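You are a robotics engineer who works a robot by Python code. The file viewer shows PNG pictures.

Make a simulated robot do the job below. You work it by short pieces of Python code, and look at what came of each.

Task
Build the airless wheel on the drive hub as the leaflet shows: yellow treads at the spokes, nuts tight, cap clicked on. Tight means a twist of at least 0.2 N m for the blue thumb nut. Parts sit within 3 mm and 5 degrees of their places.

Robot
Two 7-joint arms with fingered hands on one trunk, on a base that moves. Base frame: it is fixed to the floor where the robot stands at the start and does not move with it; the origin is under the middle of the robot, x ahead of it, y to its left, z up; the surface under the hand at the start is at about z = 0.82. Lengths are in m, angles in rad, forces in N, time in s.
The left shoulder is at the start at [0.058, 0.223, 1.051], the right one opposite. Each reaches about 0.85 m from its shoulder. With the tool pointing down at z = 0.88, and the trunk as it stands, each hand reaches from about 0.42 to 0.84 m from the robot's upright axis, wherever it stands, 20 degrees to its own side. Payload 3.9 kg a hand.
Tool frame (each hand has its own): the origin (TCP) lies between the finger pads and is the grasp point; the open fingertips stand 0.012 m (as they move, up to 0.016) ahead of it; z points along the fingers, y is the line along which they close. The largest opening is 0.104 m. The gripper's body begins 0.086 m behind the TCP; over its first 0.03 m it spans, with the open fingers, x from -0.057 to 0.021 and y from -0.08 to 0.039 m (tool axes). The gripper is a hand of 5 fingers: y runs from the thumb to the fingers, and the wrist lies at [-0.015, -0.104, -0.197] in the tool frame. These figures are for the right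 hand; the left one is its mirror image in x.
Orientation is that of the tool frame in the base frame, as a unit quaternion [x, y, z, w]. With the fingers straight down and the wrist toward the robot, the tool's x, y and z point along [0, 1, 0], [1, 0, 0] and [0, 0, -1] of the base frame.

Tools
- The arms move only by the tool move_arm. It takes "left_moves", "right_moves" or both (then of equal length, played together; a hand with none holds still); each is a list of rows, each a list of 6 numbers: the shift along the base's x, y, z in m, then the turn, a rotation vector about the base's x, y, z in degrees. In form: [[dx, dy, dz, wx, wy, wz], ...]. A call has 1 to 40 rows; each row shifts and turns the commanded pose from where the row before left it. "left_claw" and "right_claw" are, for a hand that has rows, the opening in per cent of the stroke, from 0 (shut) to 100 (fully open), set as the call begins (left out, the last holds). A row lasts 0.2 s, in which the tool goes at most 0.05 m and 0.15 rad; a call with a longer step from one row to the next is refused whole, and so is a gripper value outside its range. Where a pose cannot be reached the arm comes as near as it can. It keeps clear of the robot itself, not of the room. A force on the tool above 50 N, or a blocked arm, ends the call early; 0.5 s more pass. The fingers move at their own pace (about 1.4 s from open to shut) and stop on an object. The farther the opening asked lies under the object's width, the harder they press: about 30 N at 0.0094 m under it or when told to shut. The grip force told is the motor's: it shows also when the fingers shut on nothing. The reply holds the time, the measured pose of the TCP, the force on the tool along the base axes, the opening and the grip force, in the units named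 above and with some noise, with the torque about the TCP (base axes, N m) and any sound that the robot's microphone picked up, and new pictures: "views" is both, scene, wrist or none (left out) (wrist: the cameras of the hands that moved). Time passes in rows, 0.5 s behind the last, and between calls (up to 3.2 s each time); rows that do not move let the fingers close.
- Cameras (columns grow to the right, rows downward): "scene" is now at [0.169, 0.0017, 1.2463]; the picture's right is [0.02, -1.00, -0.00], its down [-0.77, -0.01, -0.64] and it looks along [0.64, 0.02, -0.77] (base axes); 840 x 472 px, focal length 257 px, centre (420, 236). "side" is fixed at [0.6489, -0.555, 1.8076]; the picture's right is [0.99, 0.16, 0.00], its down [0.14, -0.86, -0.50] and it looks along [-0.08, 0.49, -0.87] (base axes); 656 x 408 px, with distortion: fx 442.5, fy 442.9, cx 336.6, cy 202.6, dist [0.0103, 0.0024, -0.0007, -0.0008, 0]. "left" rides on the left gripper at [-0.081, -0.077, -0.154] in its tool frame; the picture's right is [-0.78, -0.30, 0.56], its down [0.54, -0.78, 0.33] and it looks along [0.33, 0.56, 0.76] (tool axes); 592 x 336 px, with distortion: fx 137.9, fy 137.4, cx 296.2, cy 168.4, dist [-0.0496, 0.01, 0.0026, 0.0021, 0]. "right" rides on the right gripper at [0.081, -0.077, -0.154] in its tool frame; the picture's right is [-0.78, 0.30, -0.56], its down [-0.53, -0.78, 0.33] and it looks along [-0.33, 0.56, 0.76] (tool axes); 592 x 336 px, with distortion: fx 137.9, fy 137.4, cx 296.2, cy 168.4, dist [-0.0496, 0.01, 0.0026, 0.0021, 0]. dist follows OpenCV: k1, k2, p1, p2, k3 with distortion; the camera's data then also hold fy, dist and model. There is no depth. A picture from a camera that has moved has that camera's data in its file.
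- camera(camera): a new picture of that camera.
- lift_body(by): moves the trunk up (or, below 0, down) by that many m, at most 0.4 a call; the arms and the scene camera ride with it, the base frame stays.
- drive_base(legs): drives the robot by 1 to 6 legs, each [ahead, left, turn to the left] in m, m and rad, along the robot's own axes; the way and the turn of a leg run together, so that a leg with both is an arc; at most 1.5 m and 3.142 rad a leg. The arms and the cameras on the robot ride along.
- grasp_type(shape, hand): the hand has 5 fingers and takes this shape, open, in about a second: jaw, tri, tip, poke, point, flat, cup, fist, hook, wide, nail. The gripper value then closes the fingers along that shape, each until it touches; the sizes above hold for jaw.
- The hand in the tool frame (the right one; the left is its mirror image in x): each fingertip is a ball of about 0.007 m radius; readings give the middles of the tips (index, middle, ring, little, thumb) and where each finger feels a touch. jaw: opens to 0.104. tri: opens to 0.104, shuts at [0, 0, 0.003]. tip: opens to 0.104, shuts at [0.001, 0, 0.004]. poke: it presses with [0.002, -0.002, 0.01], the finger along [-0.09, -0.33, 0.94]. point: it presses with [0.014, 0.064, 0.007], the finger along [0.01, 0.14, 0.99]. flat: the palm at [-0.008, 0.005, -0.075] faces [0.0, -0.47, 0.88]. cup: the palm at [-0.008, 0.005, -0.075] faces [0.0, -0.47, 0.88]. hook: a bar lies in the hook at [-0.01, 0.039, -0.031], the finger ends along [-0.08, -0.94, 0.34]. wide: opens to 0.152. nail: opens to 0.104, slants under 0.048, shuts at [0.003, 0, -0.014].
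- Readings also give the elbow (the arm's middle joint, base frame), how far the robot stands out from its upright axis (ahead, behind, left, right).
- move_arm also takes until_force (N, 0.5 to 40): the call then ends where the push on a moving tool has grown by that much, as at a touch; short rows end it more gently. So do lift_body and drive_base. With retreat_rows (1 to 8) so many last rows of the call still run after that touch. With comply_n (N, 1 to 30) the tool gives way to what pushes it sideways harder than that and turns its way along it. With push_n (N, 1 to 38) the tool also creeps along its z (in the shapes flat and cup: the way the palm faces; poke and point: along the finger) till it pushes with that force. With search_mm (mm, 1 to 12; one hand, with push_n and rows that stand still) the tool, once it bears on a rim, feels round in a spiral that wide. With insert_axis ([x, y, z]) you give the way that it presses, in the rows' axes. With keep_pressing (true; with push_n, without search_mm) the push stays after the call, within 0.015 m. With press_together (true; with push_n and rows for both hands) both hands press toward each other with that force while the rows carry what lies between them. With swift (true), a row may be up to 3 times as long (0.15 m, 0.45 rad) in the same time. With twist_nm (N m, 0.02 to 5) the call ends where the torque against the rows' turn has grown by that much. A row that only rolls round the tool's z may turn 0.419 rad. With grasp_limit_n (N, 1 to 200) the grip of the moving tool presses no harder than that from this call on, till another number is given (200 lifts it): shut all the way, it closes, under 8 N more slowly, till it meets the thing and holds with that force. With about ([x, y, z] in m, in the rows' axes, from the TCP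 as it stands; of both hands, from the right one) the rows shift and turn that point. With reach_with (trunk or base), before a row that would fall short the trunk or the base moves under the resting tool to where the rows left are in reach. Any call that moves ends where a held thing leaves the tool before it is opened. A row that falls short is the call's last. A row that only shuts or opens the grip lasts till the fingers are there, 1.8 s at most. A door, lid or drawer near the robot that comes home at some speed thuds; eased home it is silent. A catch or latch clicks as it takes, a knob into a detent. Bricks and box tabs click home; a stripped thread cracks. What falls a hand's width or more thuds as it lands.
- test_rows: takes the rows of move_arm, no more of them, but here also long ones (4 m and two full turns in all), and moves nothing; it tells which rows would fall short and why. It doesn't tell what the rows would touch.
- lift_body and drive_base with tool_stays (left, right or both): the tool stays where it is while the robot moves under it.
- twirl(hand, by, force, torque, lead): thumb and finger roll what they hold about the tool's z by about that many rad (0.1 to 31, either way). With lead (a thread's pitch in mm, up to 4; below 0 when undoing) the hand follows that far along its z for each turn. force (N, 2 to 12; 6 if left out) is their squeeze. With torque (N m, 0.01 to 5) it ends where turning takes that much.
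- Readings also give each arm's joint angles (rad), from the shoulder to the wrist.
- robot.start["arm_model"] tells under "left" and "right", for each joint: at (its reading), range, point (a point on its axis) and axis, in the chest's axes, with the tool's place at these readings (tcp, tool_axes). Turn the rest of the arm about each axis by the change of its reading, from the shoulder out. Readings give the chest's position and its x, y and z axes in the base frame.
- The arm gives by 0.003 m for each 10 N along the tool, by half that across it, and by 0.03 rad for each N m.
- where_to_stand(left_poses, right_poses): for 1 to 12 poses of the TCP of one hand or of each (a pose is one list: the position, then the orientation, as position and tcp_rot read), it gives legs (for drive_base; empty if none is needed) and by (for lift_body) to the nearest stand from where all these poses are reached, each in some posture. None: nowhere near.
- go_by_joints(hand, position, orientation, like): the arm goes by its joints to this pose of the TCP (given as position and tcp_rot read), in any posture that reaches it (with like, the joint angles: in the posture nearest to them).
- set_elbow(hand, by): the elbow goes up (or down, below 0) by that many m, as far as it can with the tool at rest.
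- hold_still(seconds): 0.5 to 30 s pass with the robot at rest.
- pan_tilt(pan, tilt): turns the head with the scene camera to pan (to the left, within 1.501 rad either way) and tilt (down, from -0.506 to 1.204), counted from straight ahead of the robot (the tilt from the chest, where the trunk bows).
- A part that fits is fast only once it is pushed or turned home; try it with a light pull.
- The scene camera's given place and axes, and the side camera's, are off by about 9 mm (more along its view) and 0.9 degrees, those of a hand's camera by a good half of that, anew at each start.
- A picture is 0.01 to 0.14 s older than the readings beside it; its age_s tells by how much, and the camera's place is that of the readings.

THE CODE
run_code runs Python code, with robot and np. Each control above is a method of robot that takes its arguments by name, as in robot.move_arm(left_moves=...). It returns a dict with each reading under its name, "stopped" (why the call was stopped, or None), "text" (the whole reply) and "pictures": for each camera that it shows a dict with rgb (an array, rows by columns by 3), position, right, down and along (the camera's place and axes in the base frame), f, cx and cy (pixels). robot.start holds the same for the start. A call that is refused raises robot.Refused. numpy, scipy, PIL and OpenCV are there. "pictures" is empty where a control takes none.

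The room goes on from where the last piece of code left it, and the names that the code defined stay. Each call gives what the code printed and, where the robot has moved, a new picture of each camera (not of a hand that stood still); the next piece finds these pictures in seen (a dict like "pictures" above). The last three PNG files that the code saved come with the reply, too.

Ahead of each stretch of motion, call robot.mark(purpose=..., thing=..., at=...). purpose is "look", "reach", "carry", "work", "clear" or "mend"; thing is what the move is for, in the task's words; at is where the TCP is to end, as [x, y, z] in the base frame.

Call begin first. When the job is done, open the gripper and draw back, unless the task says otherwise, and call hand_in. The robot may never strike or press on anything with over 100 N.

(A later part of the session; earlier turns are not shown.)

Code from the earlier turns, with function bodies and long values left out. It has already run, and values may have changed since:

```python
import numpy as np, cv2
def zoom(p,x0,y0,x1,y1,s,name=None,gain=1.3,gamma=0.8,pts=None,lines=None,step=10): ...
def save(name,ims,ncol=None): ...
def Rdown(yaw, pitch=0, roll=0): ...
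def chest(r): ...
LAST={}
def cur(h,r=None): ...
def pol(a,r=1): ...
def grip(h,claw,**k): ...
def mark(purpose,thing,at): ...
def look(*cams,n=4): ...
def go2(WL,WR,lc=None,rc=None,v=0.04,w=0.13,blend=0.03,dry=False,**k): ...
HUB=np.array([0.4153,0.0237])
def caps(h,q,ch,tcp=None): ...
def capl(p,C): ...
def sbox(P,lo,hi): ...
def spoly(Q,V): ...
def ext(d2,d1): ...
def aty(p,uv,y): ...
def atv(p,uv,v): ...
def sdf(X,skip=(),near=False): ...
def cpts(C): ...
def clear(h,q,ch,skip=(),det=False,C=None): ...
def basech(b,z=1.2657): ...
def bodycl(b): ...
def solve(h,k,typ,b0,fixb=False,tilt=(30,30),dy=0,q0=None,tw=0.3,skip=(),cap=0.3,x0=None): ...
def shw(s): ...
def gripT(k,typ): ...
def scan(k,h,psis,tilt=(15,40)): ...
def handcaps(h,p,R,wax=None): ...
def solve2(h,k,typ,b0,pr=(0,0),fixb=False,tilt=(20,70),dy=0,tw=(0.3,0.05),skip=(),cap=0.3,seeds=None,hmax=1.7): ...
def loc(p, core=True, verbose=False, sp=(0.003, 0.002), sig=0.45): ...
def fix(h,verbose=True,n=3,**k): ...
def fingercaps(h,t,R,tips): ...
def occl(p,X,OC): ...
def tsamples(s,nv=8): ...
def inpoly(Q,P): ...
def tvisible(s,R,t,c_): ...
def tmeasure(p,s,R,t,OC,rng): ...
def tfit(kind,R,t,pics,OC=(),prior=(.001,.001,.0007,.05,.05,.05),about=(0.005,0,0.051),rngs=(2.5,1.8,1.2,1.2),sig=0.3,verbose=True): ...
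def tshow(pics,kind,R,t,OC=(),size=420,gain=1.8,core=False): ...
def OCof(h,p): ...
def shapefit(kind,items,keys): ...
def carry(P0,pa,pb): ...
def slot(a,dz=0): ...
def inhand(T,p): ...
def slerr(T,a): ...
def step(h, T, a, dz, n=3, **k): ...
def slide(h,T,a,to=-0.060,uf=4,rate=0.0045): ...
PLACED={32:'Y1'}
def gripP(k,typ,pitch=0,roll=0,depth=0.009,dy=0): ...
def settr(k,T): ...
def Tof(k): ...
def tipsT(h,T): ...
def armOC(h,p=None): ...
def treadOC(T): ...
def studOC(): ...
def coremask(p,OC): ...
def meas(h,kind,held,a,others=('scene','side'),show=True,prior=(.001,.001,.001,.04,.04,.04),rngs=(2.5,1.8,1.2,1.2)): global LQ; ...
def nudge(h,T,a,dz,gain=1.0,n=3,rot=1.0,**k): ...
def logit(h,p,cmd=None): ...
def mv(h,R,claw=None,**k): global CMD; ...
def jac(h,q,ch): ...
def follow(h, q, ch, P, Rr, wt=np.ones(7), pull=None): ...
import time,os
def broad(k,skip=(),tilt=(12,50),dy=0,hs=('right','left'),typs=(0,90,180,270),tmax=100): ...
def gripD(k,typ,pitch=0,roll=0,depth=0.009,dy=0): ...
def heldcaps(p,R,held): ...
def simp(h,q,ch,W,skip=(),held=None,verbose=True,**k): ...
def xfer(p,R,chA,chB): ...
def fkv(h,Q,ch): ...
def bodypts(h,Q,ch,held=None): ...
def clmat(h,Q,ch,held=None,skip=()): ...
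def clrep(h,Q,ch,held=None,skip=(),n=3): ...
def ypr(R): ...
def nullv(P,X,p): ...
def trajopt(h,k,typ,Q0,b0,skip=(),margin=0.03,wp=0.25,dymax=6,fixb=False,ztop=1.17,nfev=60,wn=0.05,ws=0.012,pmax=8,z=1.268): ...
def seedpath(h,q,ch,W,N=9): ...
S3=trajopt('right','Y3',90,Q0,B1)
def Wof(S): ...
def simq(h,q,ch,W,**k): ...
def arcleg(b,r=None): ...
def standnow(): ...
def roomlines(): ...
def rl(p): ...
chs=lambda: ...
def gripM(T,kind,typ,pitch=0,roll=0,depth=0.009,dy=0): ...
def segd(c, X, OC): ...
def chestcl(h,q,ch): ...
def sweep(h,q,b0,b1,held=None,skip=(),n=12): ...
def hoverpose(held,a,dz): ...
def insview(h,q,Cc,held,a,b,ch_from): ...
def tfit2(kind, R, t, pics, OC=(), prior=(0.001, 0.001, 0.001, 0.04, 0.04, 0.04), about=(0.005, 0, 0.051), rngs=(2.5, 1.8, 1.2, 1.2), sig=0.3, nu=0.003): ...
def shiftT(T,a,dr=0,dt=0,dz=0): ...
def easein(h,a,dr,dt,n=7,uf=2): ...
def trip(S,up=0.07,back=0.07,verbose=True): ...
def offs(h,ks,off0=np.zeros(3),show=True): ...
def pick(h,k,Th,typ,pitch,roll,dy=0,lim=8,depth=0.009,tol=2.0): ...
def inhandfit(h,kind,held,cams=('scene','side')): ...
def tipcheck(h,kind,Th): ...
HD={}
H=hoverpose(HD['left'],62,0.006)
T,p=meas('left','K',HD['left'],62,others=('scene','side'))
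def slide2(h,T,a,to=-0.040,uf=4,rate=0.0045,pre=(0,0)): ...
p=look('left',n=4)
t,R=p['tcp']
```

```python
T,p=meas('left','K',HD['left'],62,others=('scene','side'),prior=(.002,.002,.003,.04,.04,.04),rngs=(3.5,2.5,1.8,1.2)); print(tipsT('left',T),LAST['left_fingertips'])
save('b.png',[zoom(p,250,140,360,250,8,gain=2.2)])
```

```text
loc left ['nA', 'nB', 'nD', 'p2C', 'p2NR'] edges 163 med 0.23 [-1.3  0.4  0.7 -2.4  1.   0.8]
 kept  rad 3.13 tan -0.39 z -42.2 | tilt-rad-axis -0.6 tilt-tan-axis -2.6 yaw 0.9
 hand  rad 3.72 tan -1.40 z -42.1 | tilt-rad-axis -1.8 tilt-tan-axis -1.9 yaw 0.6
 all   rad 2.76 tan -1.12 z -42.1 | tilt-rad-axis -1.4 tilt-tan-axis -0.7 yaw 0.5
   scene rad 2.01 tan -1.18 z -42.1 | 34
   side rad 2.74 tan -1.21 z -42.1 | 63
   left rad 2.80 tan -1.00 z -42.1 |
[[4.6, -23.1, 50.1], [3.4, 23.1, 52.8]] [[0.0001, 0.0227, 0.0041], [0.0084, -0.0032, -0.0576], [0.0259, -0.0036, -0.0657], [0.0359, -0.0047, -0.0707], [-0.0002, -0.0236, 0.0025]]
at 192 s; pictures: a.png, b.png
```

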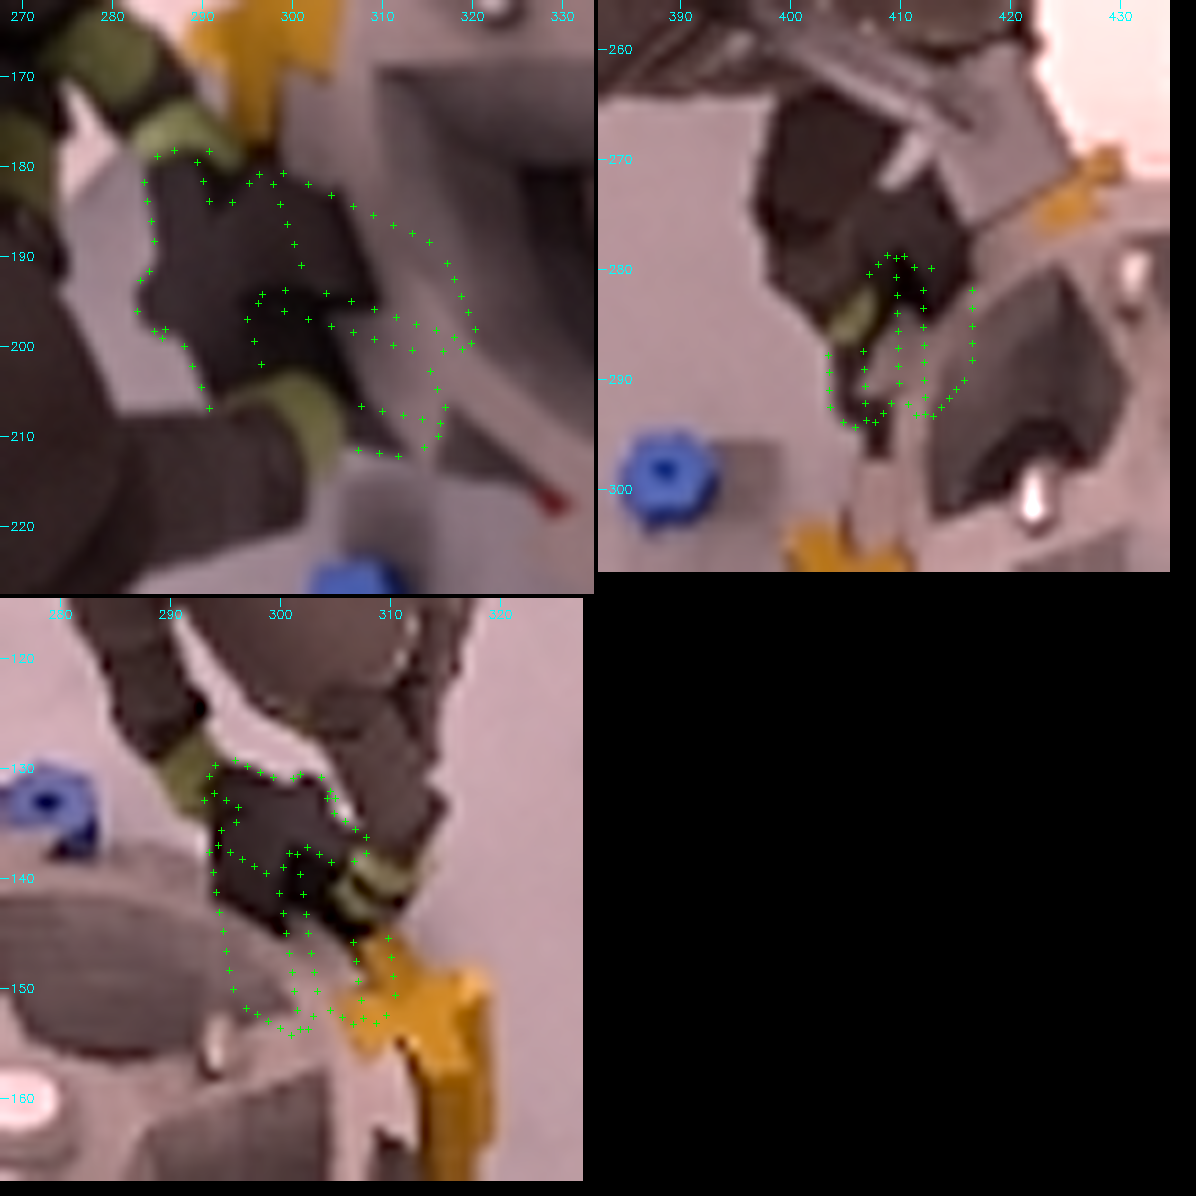

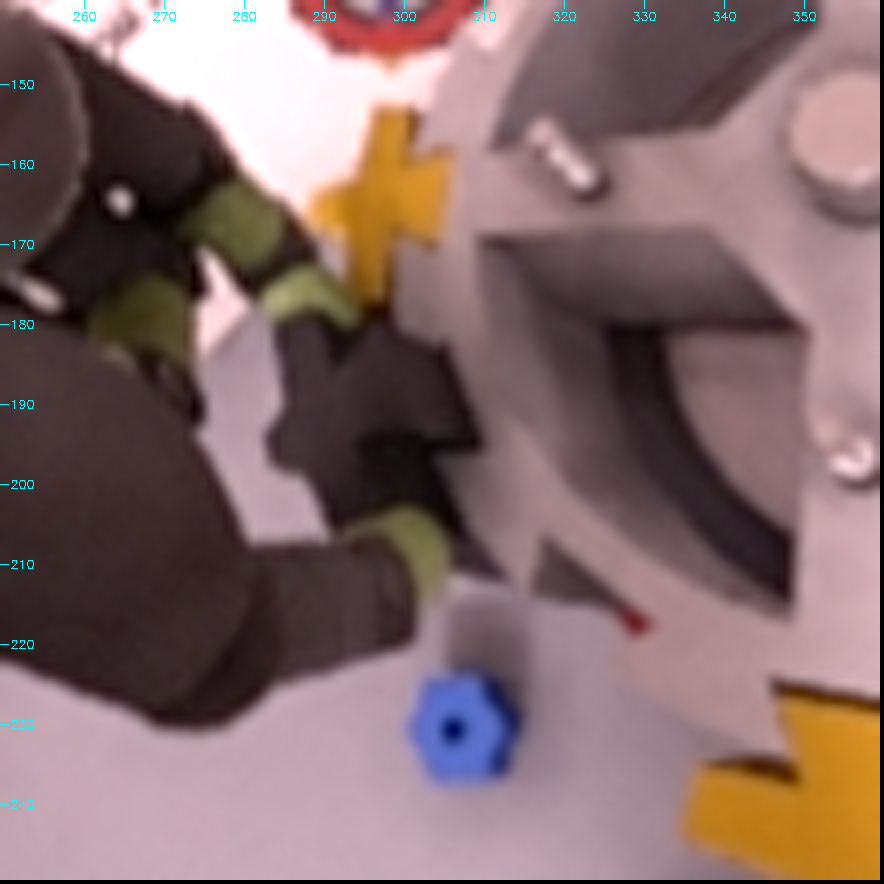

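```python
PK=(np.array([0.44,0.29,1.02]),Rdown(-55))
mark('clear','black tread',PK[0]); grip('left',50); PLACED[62]='K8'
def seated(a,kind,cams=('scene','side'),show=True):
    OC=studOC(); Q=[look(c_) for c_ in cams]
    for h in('left','right'):
        t,R=cur(h); OC=OC+fingercaps(h,t,R,np.array(LAST[h+'_fingertips']))+armOC(h)
    for q_ in Q: loc(q_,coremask(q_,OC))
    OC=OC+[(np.r_[HUB+pol(a+d_,0.06),0.87],np.r_[HUB+pol(a+d_,0.06),0.90],0.026) for d_ in(-30,-15,0,15,30)]
    T=tfit(kind,*slot(a,-0.0604),Q,OC,prior=(.002,.002,.003,.005,.005,.01),verbose=False); print('seated',a,slerr(T,a)[0])
    if show: save('b.png',tshow(Q,kind,*T,OC,450,core=True))
    return T
Ts_=seated(62,'K',('left','scene','side'))
HD['right']=inhandfit('right','K',HD['right'])
```

```text
t 193.8 stopped: None
  left [0.4567 0.103  0.9387] (raw-) [ 0.4  0.8 -1.1] yaw -25.9 z [ 0.003 -0.001 -1.   ] F [0.0, 0.3, -0.3] M [-0.04, 0.01, -0.01] w 0.0518 g 0.1 
    q [0.85, 0.351, -0.951, 1.585, 0.663, -1.22, 0.344] elb [0.1483, 0.3642, 1.0732]
  * left_mean force [0.15, -0.2, -0.26]
    tips [[0.0001, 0.033, 0.0037], [0.0089, -0.0041, -0.0473], [0.0253, -0.0069, -0.0554], [0.0359, -0.0088, -0.0626], [0.0002, -0.034, 0.0034]]
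seated 62 rad 0.09 tan 0.07 z -61.1 | tilt-rad-axis -0.0 tilt-tan-axis 0.0 yaw 0.1
loc right ['p2C', 'p2FL'] edges 183 med 0.37 [0.7 0.1 0.7 1.6 0.5 0.4]
tfit2 ['right73', 'scene72', 'side46'] med 0.15 d [-0.8 -0.2 -0.7] [ 0.3  0.7 -0.2] shift [ 0.4 -0.3 -1.  -0.9  0.5  0.5]
[[4.1, -22.9, 53.3], [3.8, 24.2, 53.4]]
at 194 s; pictures: scene, left, side, b.png, a.png
```

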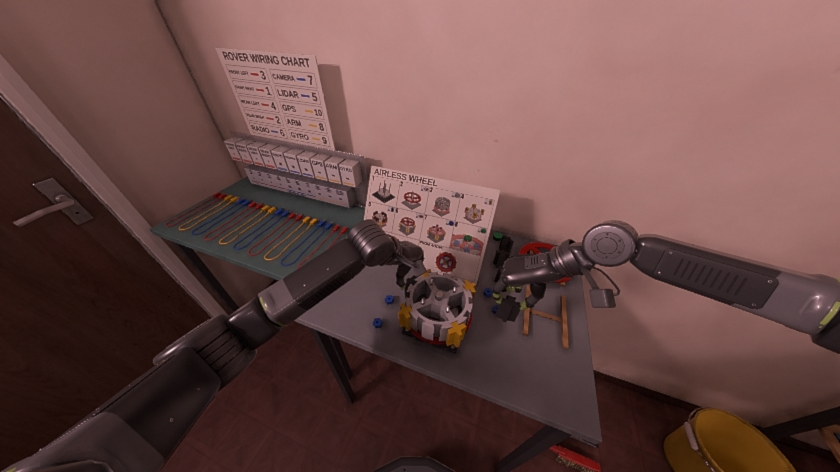

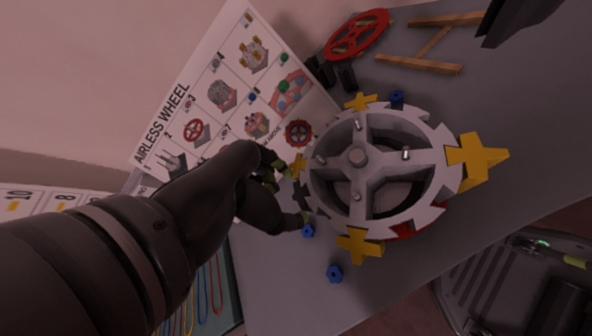

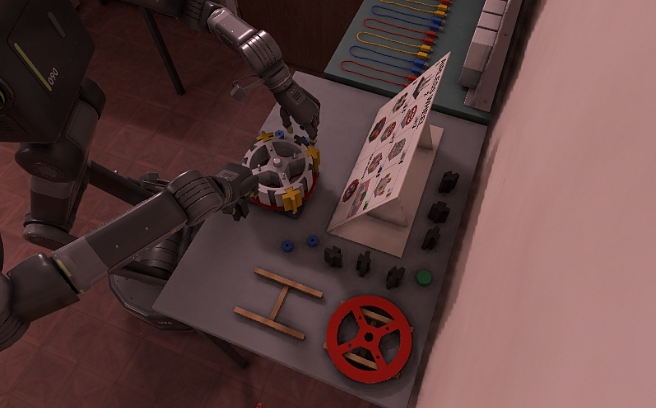

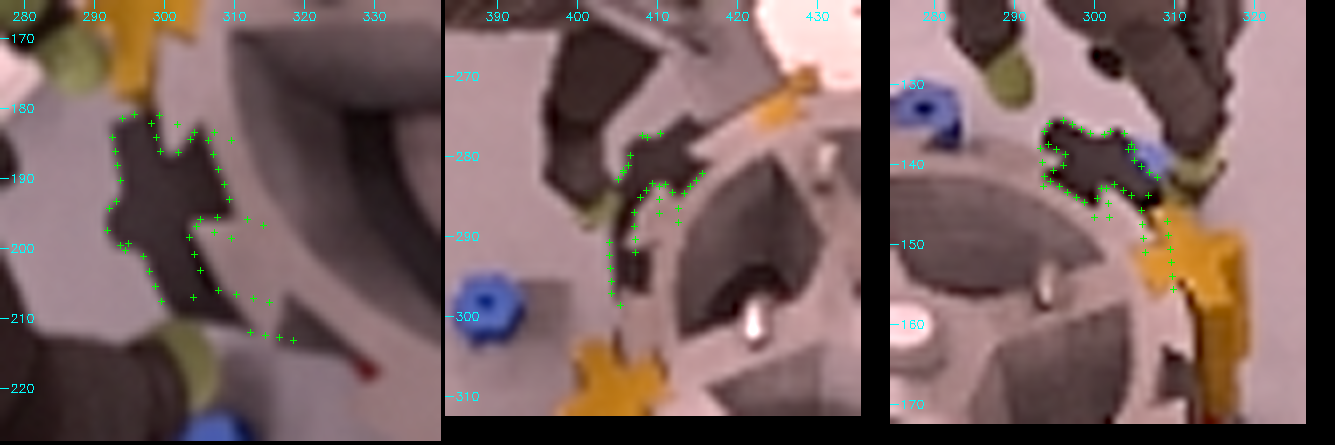

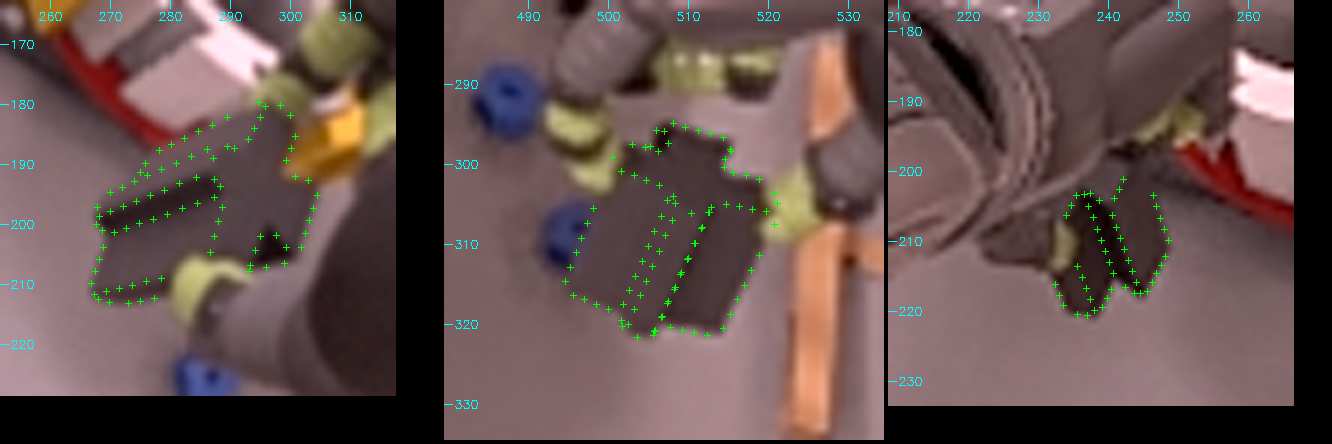

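```python
H=hoverpose(HD['right'],152,0.006); t,R=cur('left'); WL=[(t+[0,0.003,0.03],R),PK]
WR=[(np.r_[0.325,-0.02,1.02],Rdown(70,1)),(H[0]+[0,0,0.022],H[1]),H]
Q=simq('right',LAST['right_joint angles'],chest(LAST),[cur('right')]+WR,v=0.035,blend=0.012); clrep('right',Q[::2],chest(LAST),HD['right'])
mark('carry','black tread',H[0]); go2(WL,WR,v=0.035,blend=0.012)
T,p=meas('right','K',HD['right'],152,others=('scene','side','left')); print(tipsT('right',T))
```

```text
[ 0.392 -0.047  1.002] ypr [81.  1.  0.] [ 1.47  1.11 -1.68  1.9   1.85 -0.84 -0.65] [(36, 'wheel', 'held'), (63, 'wheel', 'index2'), (97, 'wheel', 'index')]
[ 0.37  -0.016  1.007] ypr [77.  1.  0.] [ 1.51  1.06 -1.71  2.    1.7  -0.78 -0.39] [(18, 'wheel', 'held'), (66, 'wheel', 'index2'), (84, 'wheel', 'thumb2')]
[0.333 0.035 1.017] ypr [72.  1.  0.] [ 1.56  0.93 -1.75  2.11  1.4  -0.75  0.11] [(19, 'wheel', 'held'), (62, 'wheel', 'index2'), (77, 'wheel', 'thumb2')]
[0.317 0.096 1.015] ypr [67.  1. -0.] [ 1.55  0.73 -1.74  2.09  1.18 -0.81  0.47] [(17, 'wheel', 'held'), (60, 'wheel', 'index2'), (71, 'wheel', 'thumb2')]
[0.313 0.137 0.999] ypr [64.  1. -1.] [ 1.51  0.58 -1.74  2.01  1.05 -0.85  0.63] [(0, 'wheel', 'held'), (54, 'wheel', 'thumb2'), (57, 'wheel', 'index2')]
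t 196.8 stopped: None
  left [0.4396 0.2888 1.0196] (raw-) [-0.2  0.6 -0.2] yaw -55.1 z [ 0.003 -0.004 -1.   ] F [0.1, -0.2, -0.1] M [-0.01, 0.0, -0.01] w 0.0517 g 0.1 
    q [0.96, 0.707, -0.726, 1.464, 1.417, -1.353, -0.602] elb [0.1118, 0.4647, 1.1326]
  right [0.3338 0.0629 0.988 ] (raw-) [ 0.3 -0.2  0.2] yaw 64.0 z [ 0.019  0.005 -1.   ] F [0.3, -0.4, -0.7] M [-0.01, 0.03, -0.01] w 0.0356 g 7.9 
    q [1.468, 0.602, -1.721, 2.025, 1.021, -0.855, 0.62] elb [0.2756, -0.3388, 1.237]
  * right_touch [[0.0006, 0.0211, 0.0028], None, None, None, [0.0009, -0.021, 0.0021]]
    err left [-0.4493 -1.1705 -0.3999] [-0.22 -0.17 -0.1 ]
    err right [-2.0322 -2.7448 -0.839 ] [-0.07 -0.14  0.14]
loc right ['nB', 'nC', 'nD'] edges 70 med 0.22 [ 2.2 -0.7 -0.2  2.4 -1.   0.6]
 kept  rad -0.70 tan 1.14 z 6.5 | tilt-rad-axis -0.1 tilt-tan-axis 0.1 yaw 0.2
 hand  rad -0.98 tan 0.90 z 6.3 | tilt-rad-axis -0.2 tilt-tan-axis 0.3 yaw 1.1
 all   rad -0.43 tan 1.81 z 7.3 | tilt-rad-axis 0.1 tilt-tan-axis 0.3 yaw 1.1
   scene rad -0.77 tan 1.84 z 7.3 | t 61
   side rad 0.26 tan 1.06 z 7.3 | ti 62
   left rad -0.34 tan 2.36 z 7.3 | t 55
   right rad -0.52 tan 1.61 z 7.3 | t
[[3.3, -23.5, 52.6], [2.7, 23.0, 52.3]]
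at 197 s; pictures: scene, right, left, side, a.png
```

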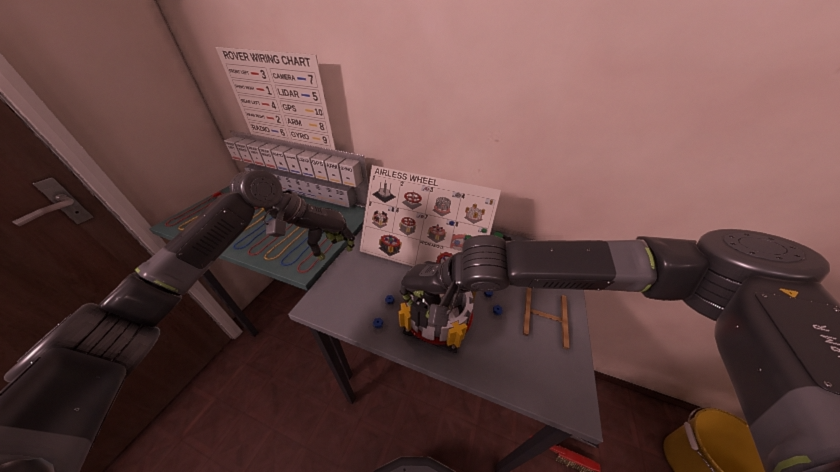

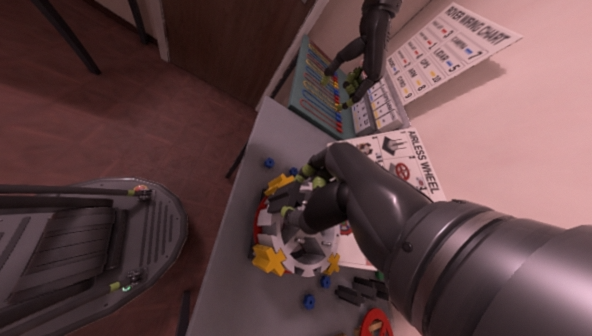

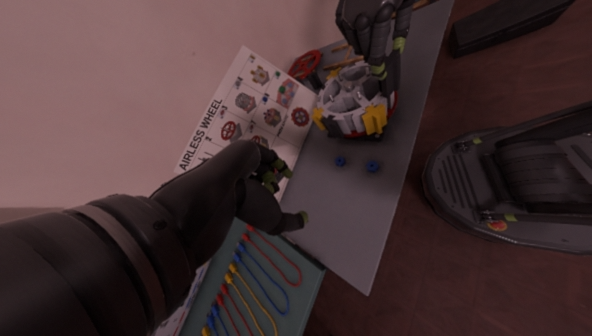

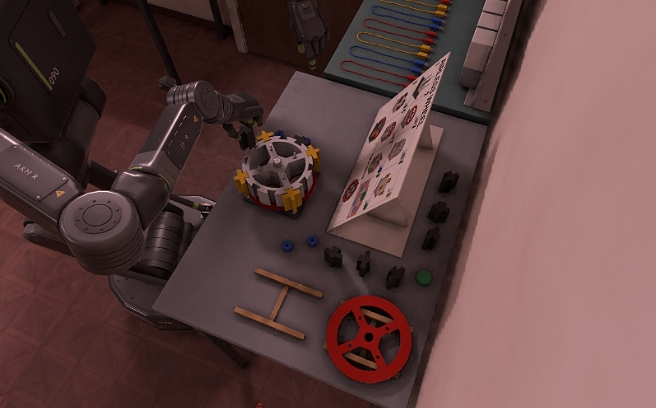

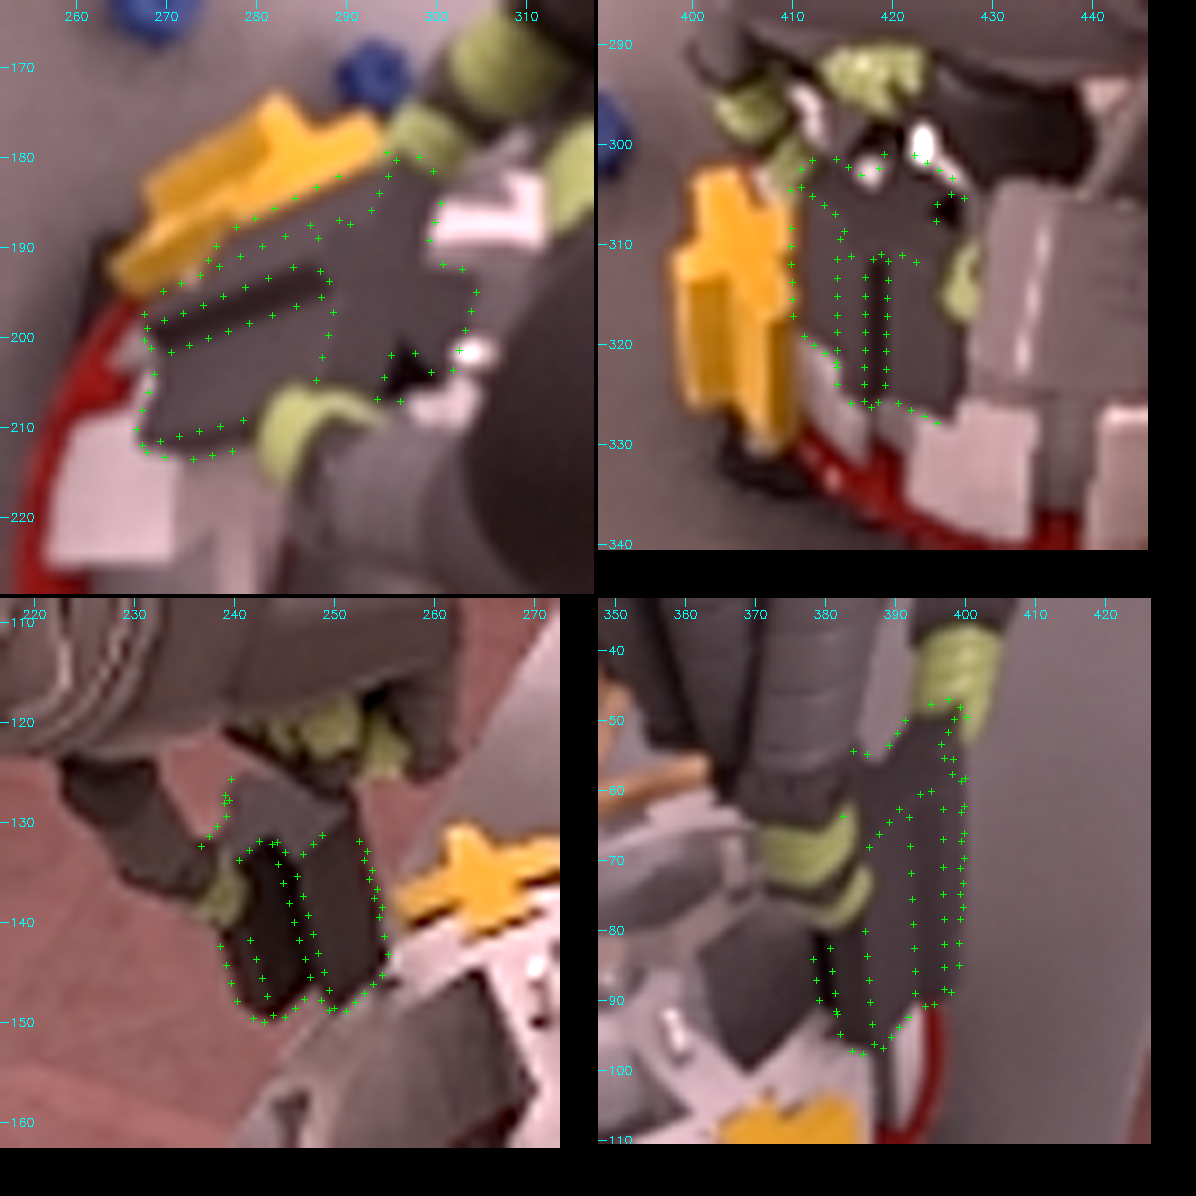

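```python
nudge('right',shiftT(T,152,-0.3,-0.1),152,0.002,gain=0.8,rot=0)
T,p=meas('right','K',HD['right'],152,others=('scene','side','left'),show=False)
```

```text
t 197.8 stopped: None
  right [0.3353 0.0662 0.9828] (raw-) [ 0.4 -0.3  1. ] yaw 64.1 z [ 0.018  0.005 -1.   ] F [0.0, -0.9, 0.0] M [0.0, 0.03, 0.01] w 0.0356 g 7.2 
    q [1.456, 0.59, -1.724, 2.011, 1.007, -0.85, 0.621] elb [0.2788, -0.3377, 1.2278]
  * right_touch [[-0.0001, 0.0208, 0.0041], None, None, None, [0.0012, -0.0221, 0.0025]]
loc right ['nA', 'nB', 'nC', 'nD'] edges 71 med 0.20 [ 1.  -0.5 -0.9  1.5 -0.4  0.8]
 kept  rad -0.39 tan -1.68 z 0.4 | tilt-rad-axis 0.0 tilt-tan-axis 0.1 yaw 0.3
 hand  rad -0.61 tan -1.94 z 0.2 | tilt-rad-axis -0.1 tilt-tan-axis 0.2 yaw 1.2
 all   rad -0.10 tan -1.09 z 1.3 | tilt-rad-axis 0.1 tilt-tan-axis 0.2 yaw 1.1
   scene rad -0.61 tan -1.18 z 1.3 |  59
   side rad -0.36 tan -1.19 z 1.3 |  61
   left rad -0.07 tan -0.62 z 1.3 |  66
   right rad -0.14 tan -1.30 z 1.3 |
at 198 s; pictures: scene, right, side
```

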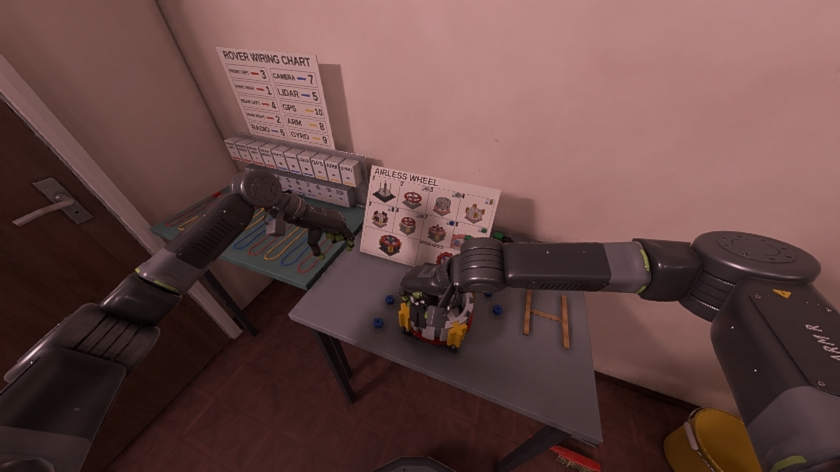

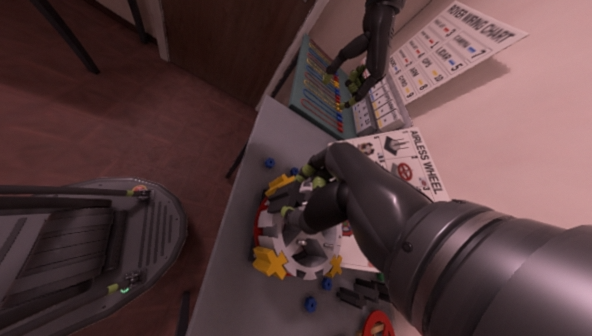

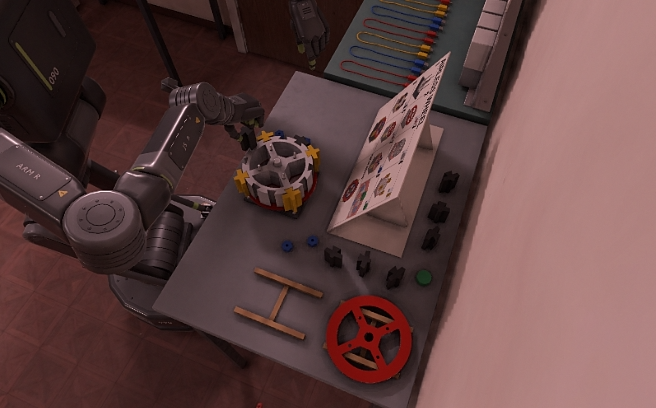

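```python
mark('work','black tread',H[0]-[0,0,0.047])
easein('right',152,0.3,0.9,n=8,uf=2.5)
T,p=meas('right','K',HD['right'],152,others=('scene','side','left'))
```

```text
t 199.8 stopped: None
  right [0.3339 0.065  0.9751] (raw-) [ 0.8 -0.4  0.8] yaw 64.2 z [ 0.017  0.003 -1.   ] F [0.3, -0.8, -1.0] M [-0.02, 0.01, 0.0] w 0.0356 g 8.2 
    q [1.436, 0.59, -1.73, 2.007, 0.983, -0.843, 0.627] elb [0.2816, -0.334, 1.2248]
  * right_touch [[0.0006, 0.0212, 0.0025], None, None, None, [0.0003, -0.0218, 0.0028]]
loc right ['nB', 'nC', 'nD'] edges 65 med 0.19 [ 1.4  0.8  2.2  1.2 -1.   1.5]
 kept  rad 0.64 tan -0.70 z -7.8 | tilt-rad-axis 0.1 tilt-tan-axis 0.0 yaw 0.3
 hand  rad -0.18 tan -0.89 z -7.7 | tilt-rad-axis -0.1 tilt-tan-axis 0.7 yaw 1.7
 all   rad 0.27 tan -0.33 z -6.7 | tilt-rad-axis -0.1 tilt-tan-axis 0.8 yaw 1.8
   scene rad -0.19 tan -0.34 z -6.7 | 57
   side rad 0.89 tan -1.19 z -6.7 |  59
   left rad 0.17 tan 0.08 z -6.7 | t 60
   right rad 0.22 tan -0.42 z -6.7 |
at 200 s; pictures: scene, right, side, a.png
```

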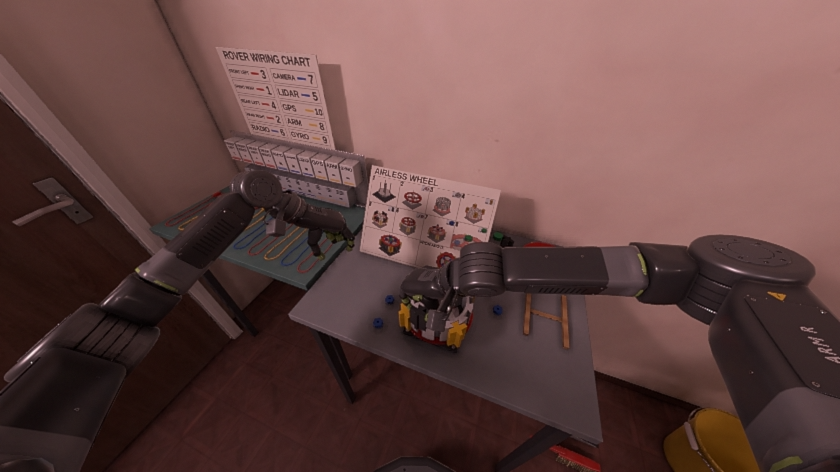

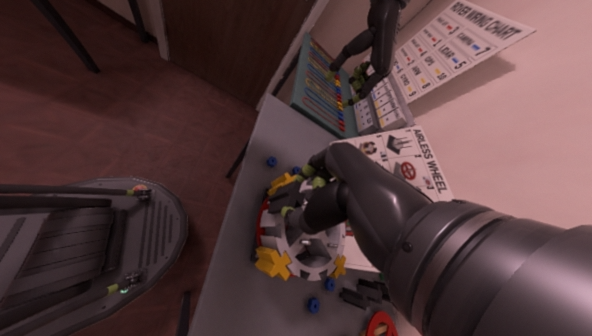

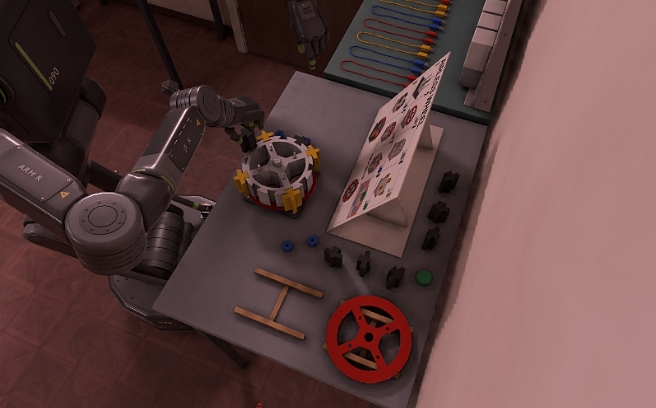

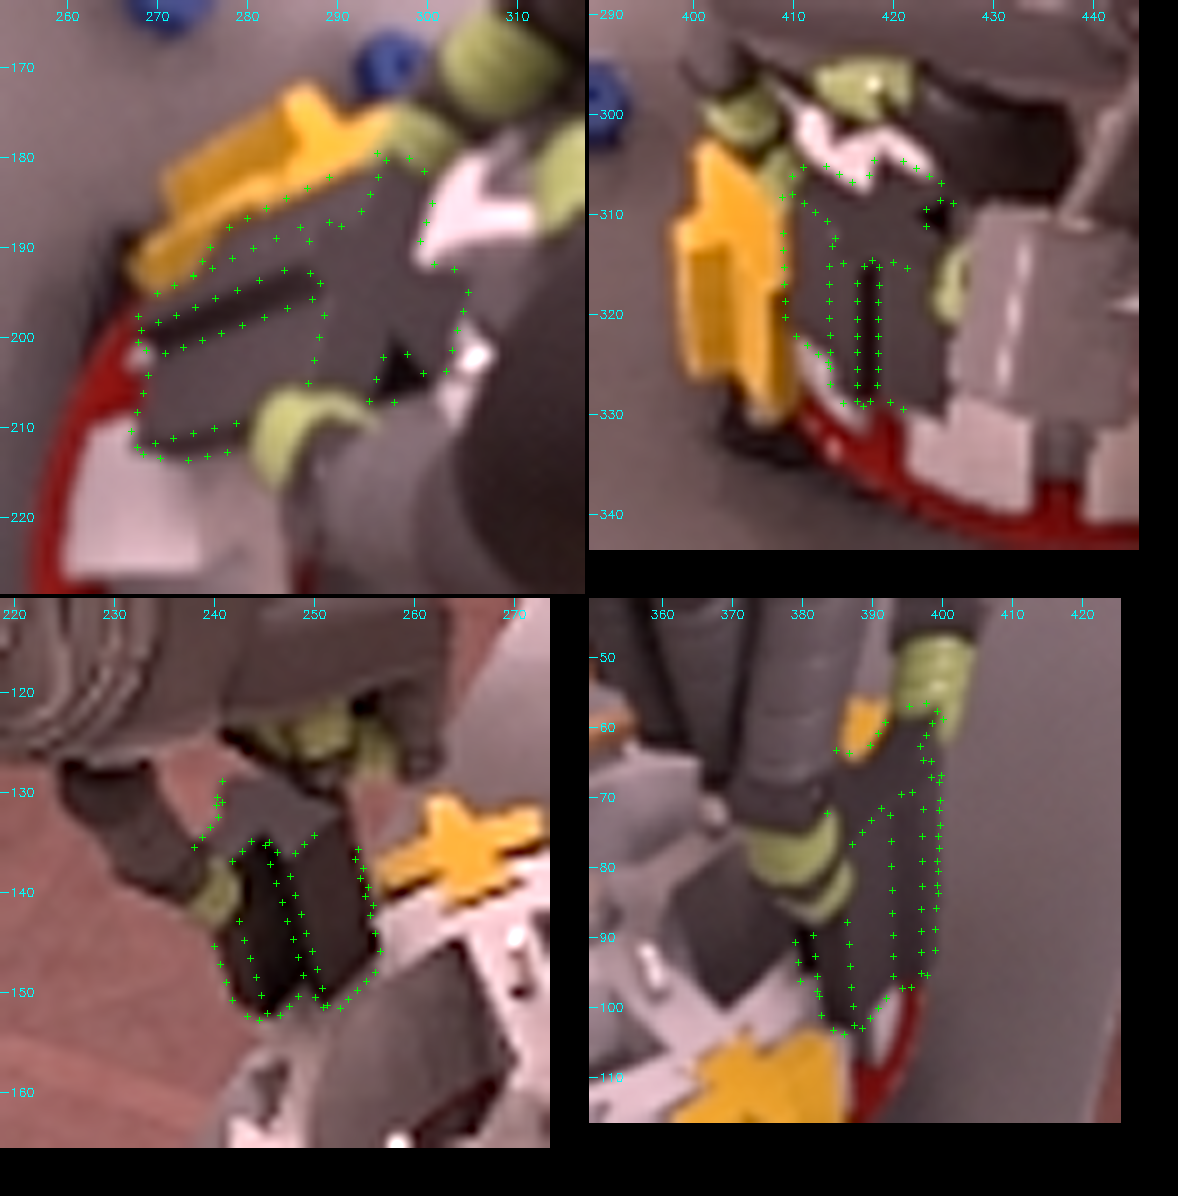

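```python
r=slide2('right',T,152,-0.042)
if r['stopped'] is None:
    mark('clear','black tread',cur('right')[0]+[0,0,0.05]); grip('right',49); PLACED[152]='K1'; Ts_=seated(152,'K',('right','scene','left'))
t0=time.time()
def seedfar(k,typ,B,S,pr=(-4,-22),dy=0,N=9):
    G=gripD(k,typ,*pr,dy=dy); dv=G[0]-S3['p'][0]; chB=basech(B,1.268)
    Wz=[G,(G[0]+[0,0,0.022],G[1])]+[(S3['p'][i]+dv,S3['R'][i]) for i in range(2,9)]
    return seedpath('right',S['Q'][0],chB,Wz,N)
B=(0.116,0.07,81); S7=trajopt('right','K7',180,seedfar('K7',180,B,S3,dy=-3),B,pmax=5,dymax=3,nfev=70); print(time.time()-t0,S7['b'],S7['cost'],S7['cl'],bodycl(S7['b']).round(3)); clrep('right',S7['Q'],S7['ch'],S7['held'],S7['skip'],4)
```

```text
t 202.2 stopped: None
  right [0.3343 0.0657 0.9384] (raw-) [ 0.4 -0.4  0.9] yaw 64.1 z [ 0.017  0.003 -1.   ] F [-0.4, -1.2, -0.2] M [0.0, 0.01, 0.0] w 0.0345 g 7.7 
    q [1.356, 0.576, -1.751, 1.962, 0.895, -0.803, 0.63] elb [0.2757, -0.3325, 1.2029]
  * right_touch [[-0.0002, 0.0205, 0.0031], None, None, None, [0.0003, -0.0221, 0.0026]]
t 203.6 stopped: None
  right [0.3343 0.0662 0.9386] (raw-) [ 0.4 -0.5  0.9] yaw 64.1 z [ 0.018  0.004 -1.   ] F [-0.2, 0.9, -0.1] M [0.02, -0.01, -0.02] w 0.0506 g 0.0 
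    q [1.356, 0.576, -1.751, 1.962, 0.895, -0.803, 0.63] elb [0.2757, -0.3325, 1.2029]
  * right_mean force [0.01, -0.48, 0.01]
    tips [[-0.0001, 0.0323, 0.0039], [-0.0084, -0.0035, -0.0482], [-0.0247, -0.0076, -0.0571], [-0.0354, -0.0084, -0.0621], [0.0001, -0.0339, 0.0029]]
seated 152 rad 0.60 tan -0.32 z -60.2 | tilt-rad-axis -0.1 tilt-tan-axis 0.1 yaw -0.3
9.917011976242065 [ 0.129   0.1324 70.2272] 0.0016455625977973818 0.01951367827180587 [0.032 0.042 0.36  0.108 0.146 0.218]
[0.799 0.267 0.875] ypr [118.  -5. -24.] [ 1.14  1.57 -1.83  1.38  2.65 -0.56 -2.18] [(20, 'wall', 'wrist'), (20, 'leaf', 'fore'), (22, 'strut', 'cam'), (29, 'treads', 'thumb')]
[0.797 0.267 0.898] ypr [118.  -5. -25.] [ 1.17  1.62 -1.79  1.45  2.52 -0.57 -2.06] [(22, 'wall', 'wrist'), (24, 'strut', 'cam'), (29, 'leaf', 'cam'), (29, 'leaf', 'fore')]
[0.776 0.295 0.904] ypr [132. -12. -26.] [ 1.21  1.57 -1.74  1.48  2.25 -0.68 -2.02] [(28, 'leaf', 'fore'), (29, 'leaf', 'cam'), (31, 'wall', 'wrist'), (31, 'leaf', 'wrist')]
[0.787 0.307 0.919] ypr [140. -20. -25.] [ 1.26  1.53 -1.7   1.48  2.02 -0.79 -1.95] [(29, 'wall', 'wrist'), (31, 'leaf', 'cam'), (35, 'leaf', 'flange'), (39, 'leaf', 'wrist')]
[0.799 0.315 0.944] ypr [141. -25. -23.] [ 1.32  1.5  -1.66  1.48  1.85 -0.92 -1.82] [(27, 'leaf', 'cam'), (27, 'wall', 'wrist'), (29, 'wall', 'held'), (30, 'wall', 'thumb2')]
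[0.802 0.322 0.978] ypr [136. -26. -20.] [ 1.4   1.49 -1.61  1.48  1.76 -1.04 -1.62] [(28, 'wall', 'held'), (28, 'wall', 'wrist'), (29, 'wall', 'thumb2'), (31, 'leaf', 'palm1')]
[0.806 0.338 1.041] ypr [126. -23. -21.] [ 1.5   1.48 -1.53  1.48  1.72 -1.17 -1.42] [(26, 'leaf', 'index'), (26, 'wall', 'held'), (27, 'wall', 'wrist'), (27, 'leaf', 'palm1')]
[0.803 0.348 1.105] ypr [119. -20. -22.] [ 1.61  1.47 -1.46  1.49  1.68 -1.29 -1.26] [(31, 'wall', 'held'), (32, 'wall', 'wrist'), (33, 'wall', 'thumb2'), (41, 'leaf', 'index')]
[0.8  0.35 1.17] ypr [113. -17. -24.] [ 1.71  1.46 -1.38  1.49  1.65 -1.41 -1.11] [(36, 'wall', 'held'), (38, 'wall', 'thumb2'), (39, 'wall', 'wrist'), (51, 'wall', 'thumb')]
at 204 s; pictures: scene, right, side, b.png
```

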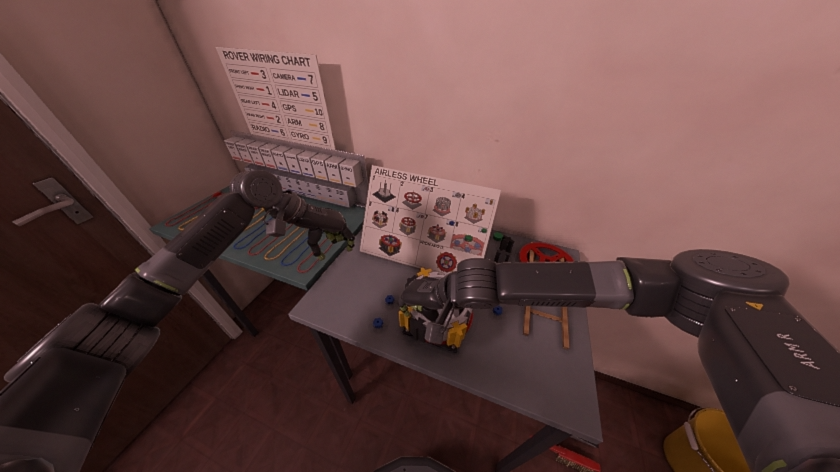

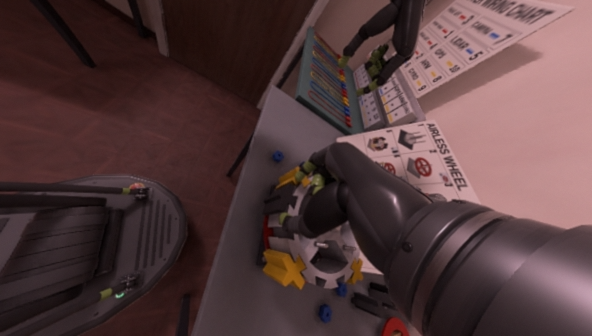

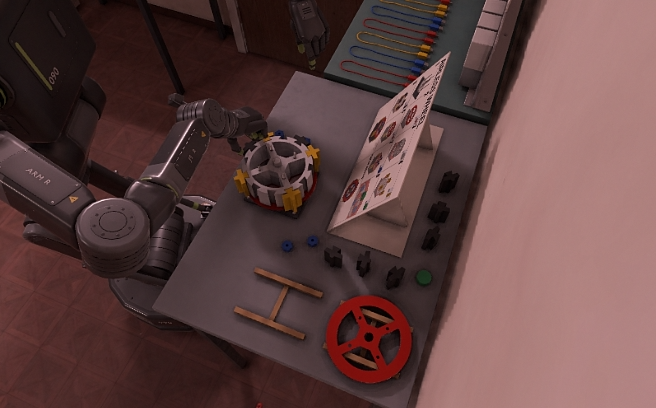

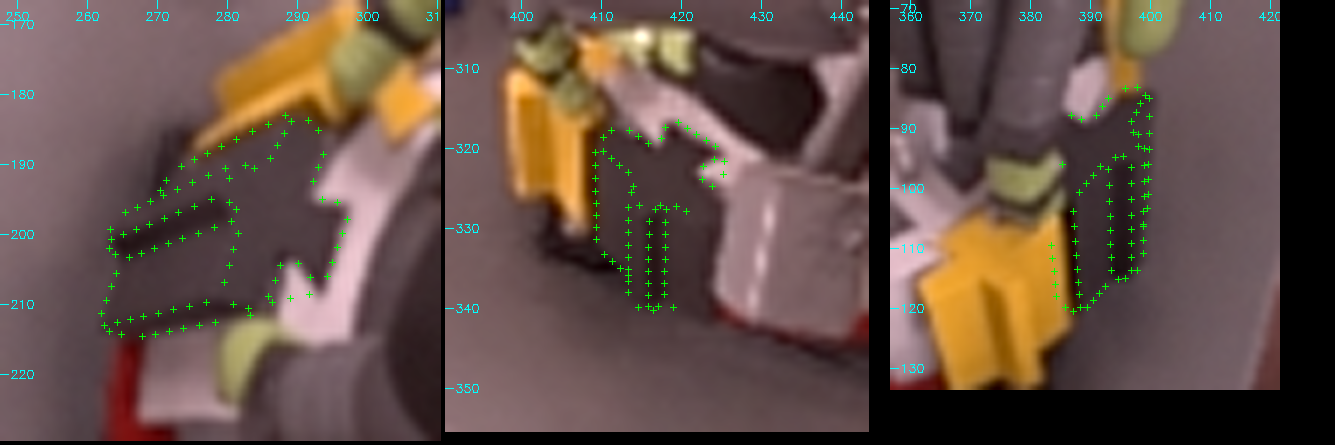

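```python
t0=time.time()
B=(0.13,0.04,70); S6=trajopt('right','K6',131,seedfar('K6',131,B,S7,pr=(-5,-28),dy=-6),B,skip=('K7',),pmax=4,dymax=6,nfev=70); print(time.time()-t0,S6['b'],S6['cost'],S6['cl'],bodycl(S6['b']).round(3)); clrep('right',S6['Q'],S6['ch'],S6['held'],S6['skip'],4)
B=(0.15,0.05,45); S5=trajopt('right','K5',49,seedfar('K5',49,B,S7,pr=(-2,-20),dy=3),B,skip=('K7','K6'),pmax=4,dymax=5,nfev=70); print(time.time()-t0,S5['b'],S5['cost'],S5['cl'],bodycl(S5['b']).round(3)); clrep('right',S5['Q'],S5['ch'],S5['held'],S5['skip'],4)
```

```text
8.462563753128052 [ 0.1312  0.0025 68.3858] 0.0013642725112405398 0.017487251981784694 [0.032 0.08  0.332 0.226 0.032 0.33 ]
[0.797 0.17  0.876] ypr [121.  -4. -29.] [ 0.88  1.49 -1.52  1.36  2.64 -0.54 -2.26] [(17, 'treads', 'thumb'), (24, 'treads', 'thumb2'), (24, 'wall', 'wrist'), (24, 'leaf', 'fore')]
[0.796 0.17  0.898] ypr [121.  -4. -30.] [ 0.92  1.53 -1.51  1.41  2.55 -0.55 -2.16] [(24, 'wall', 'wrist'), (29, 'leaf', 'fore'), (35, 'treads', 'thumb2'), (37, 'wall', 'flange')]
[0.776 0.175 0.915] ypr [134. -11. -28.] [ 1.    1.53 -1.48  1.48  2.24 -0.71 -2.06] [(29, 'strut', 'palm1'), (29, 'wall', 'wrist'), (31, 'strut', 'index'), (32, 'leaf', 'fore')]
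[0.785 0.167 0.935] ypr [141. -20. -24.] [ 1.07  1.53 -1.44  1.5   1.97 -0.87 -1.93] [(28, 'wall', 'wrist'), (29, 'leaf', 'cam'), (29, 'treads', 'held'), (32, 'leaf', 'flange')]
[0.797 0.159 0.956] ypr [142. -26. -19.] [ 1.13  1.5  -1.4   1.51  1.78 -1.04 -1.76] [(28, 'wall', 'wrist'), (31, 'leaf', 'cam'), (32, 'wall', 'held'), (33, 'treads', 'held')]
[0.802 0.16  0.983] ypr [138. -29. -14.] [ 1.21  1.46 -1.37  1.49  1.67 -1.2  -1.57] [(28, 'wall', 'wrist'), (28, 'wall', 'held'), (29, 'wall', 'thumb2'), (31, 'leaf', 'palm1')]
[0.806 0.176 1.043] ypr [130. -29. -14.] [ 1.32  1.42 -1.3   1.47  1.62 -1.37 -1.4 ] [(26, 'leaf', 'index'), (26, 'wall', 'held'), (27, 'wall', 'wrist'), (27, 'leaf', 'palm1')]
[0.803 0.19  1.105] ypr [126. -28. -15.] [ 1.44  1.38 -1.23  1.44  1.59 -1.53 -1.29] [(31, 'wall', 'held'), (32, 'wall', 'wrist'), (32, 'wall', 'thumb2'), (36, 'leaf', 'index')]
[0.799 0.194 1.17 ] ypr [121. -27. -16.] [ 1.56  1.34 -1.17  1.42  1.56 -1.67 -1.21] [(36, 'wall', 'held'), (37, 'wall', 'thumb2'), (38, 'wall', 'wrist'), (50, 'wall', 'thumb')]
27.186190605163574 [ 0.1298  0.0764 38.5148] 0.0001132684557214305 0.02840884707906447 [0.081 0.09  0.354 0.158 0.096 0.266]
[0.799 0.096 0.874] ypr [ 95.  -1. -18.] [ 0.96  1.01 -1.25  1.13  1.99 -0.8  -1.55] [(33, 'wall', 'wrist'), (35, 'wall', 'curl'), (36, 'leaf', 'wrist'), (41, 'wall', 'palm2')]
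[0.799 0.096 0.896] ypr [ 95.  -1. -18.] [ 1.    1.04 -1.25  1.18  1.97 -0.83 -1.49] [(33, 'wall', 'wrist'), (35, 'wall', 'curl'), (37, 'leaf', 'wrist'), (38, 'leaf', 'cam')]
[0.799 0.107 0.932] ypr [101.  -3. -20.] [ 1.08  1.05 -1.26  1.23  1.91 -0.91 -1.51] [(30, 'wall', 'wrist'), (32, 'leaf', 'cam'), (34, 'leaf', 'stalk'), (40, 'wall', 'curl')]
[0.799 0.115 0.968] ypr [107.  -7. -22.] [ 1.16  1.05 -1.27  1.27  1.86 -1.   -1.53] [(29, 'wall', 'wrist'), (29, 'leaf', 'cam'), (37, 'leaf', 'stalk'), (38, 'wall', 'held')]
[0.801 0.122 1.007] ypr [111. -10. -24.] [ 1.25  1.04 -1.27  1.29  1.81 -1.09 -1.54] [(29, 'wall', 'wrist'), (31, 'leaf', 'palm1'), (33, 'wall', 'held'), (33, 'leaf', 'index')]
[0.803 0.127 1.046] ypr [115. -13. -25.] [ 1.33  1.03 -1.26  1.31  1.78 -1.18 -1.54] [(30, 'wall', 'held'), (30, 'leaf', 'index'), (31, 'wall', 'wrist'), (33, 'leaf', 'palm1')]
[0.801 0.132 1.086] ypr [118. -16. -26.] [ 1.42  1.02 -1.26  1.33  1.75 -1.28 -1.55] [(29, 'wall', 'held'), (31, 'leaf', 'index'), (33, 'leaf', 'index2'), (35, 'wall', 'thumb2')]
[0.799 0.135 1.127] ypr [120. -19. -27.] [ 1.5   1.   -1.25  1.34  1.72 -1.36 -1.55] [(29, 'wall', 'held'), (36, 'wall', 'thumb2'), (43, 'wall', 'wrist'), (49, 'wall', 'thumb')]
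[0.797 0.136 1.17 ] ypr [122. -22. -28.] [ 1.59  0.99 -1.24  1.35  1.7  -1.44 -1.55] [(30, 'wall', 'held'), (38, 'wall', 'thumb2'), (53, 'wall', 'wrist'), (53, 'wall', 'thumb')]
at 204 s; pictures: none, as the robot has not moved
```

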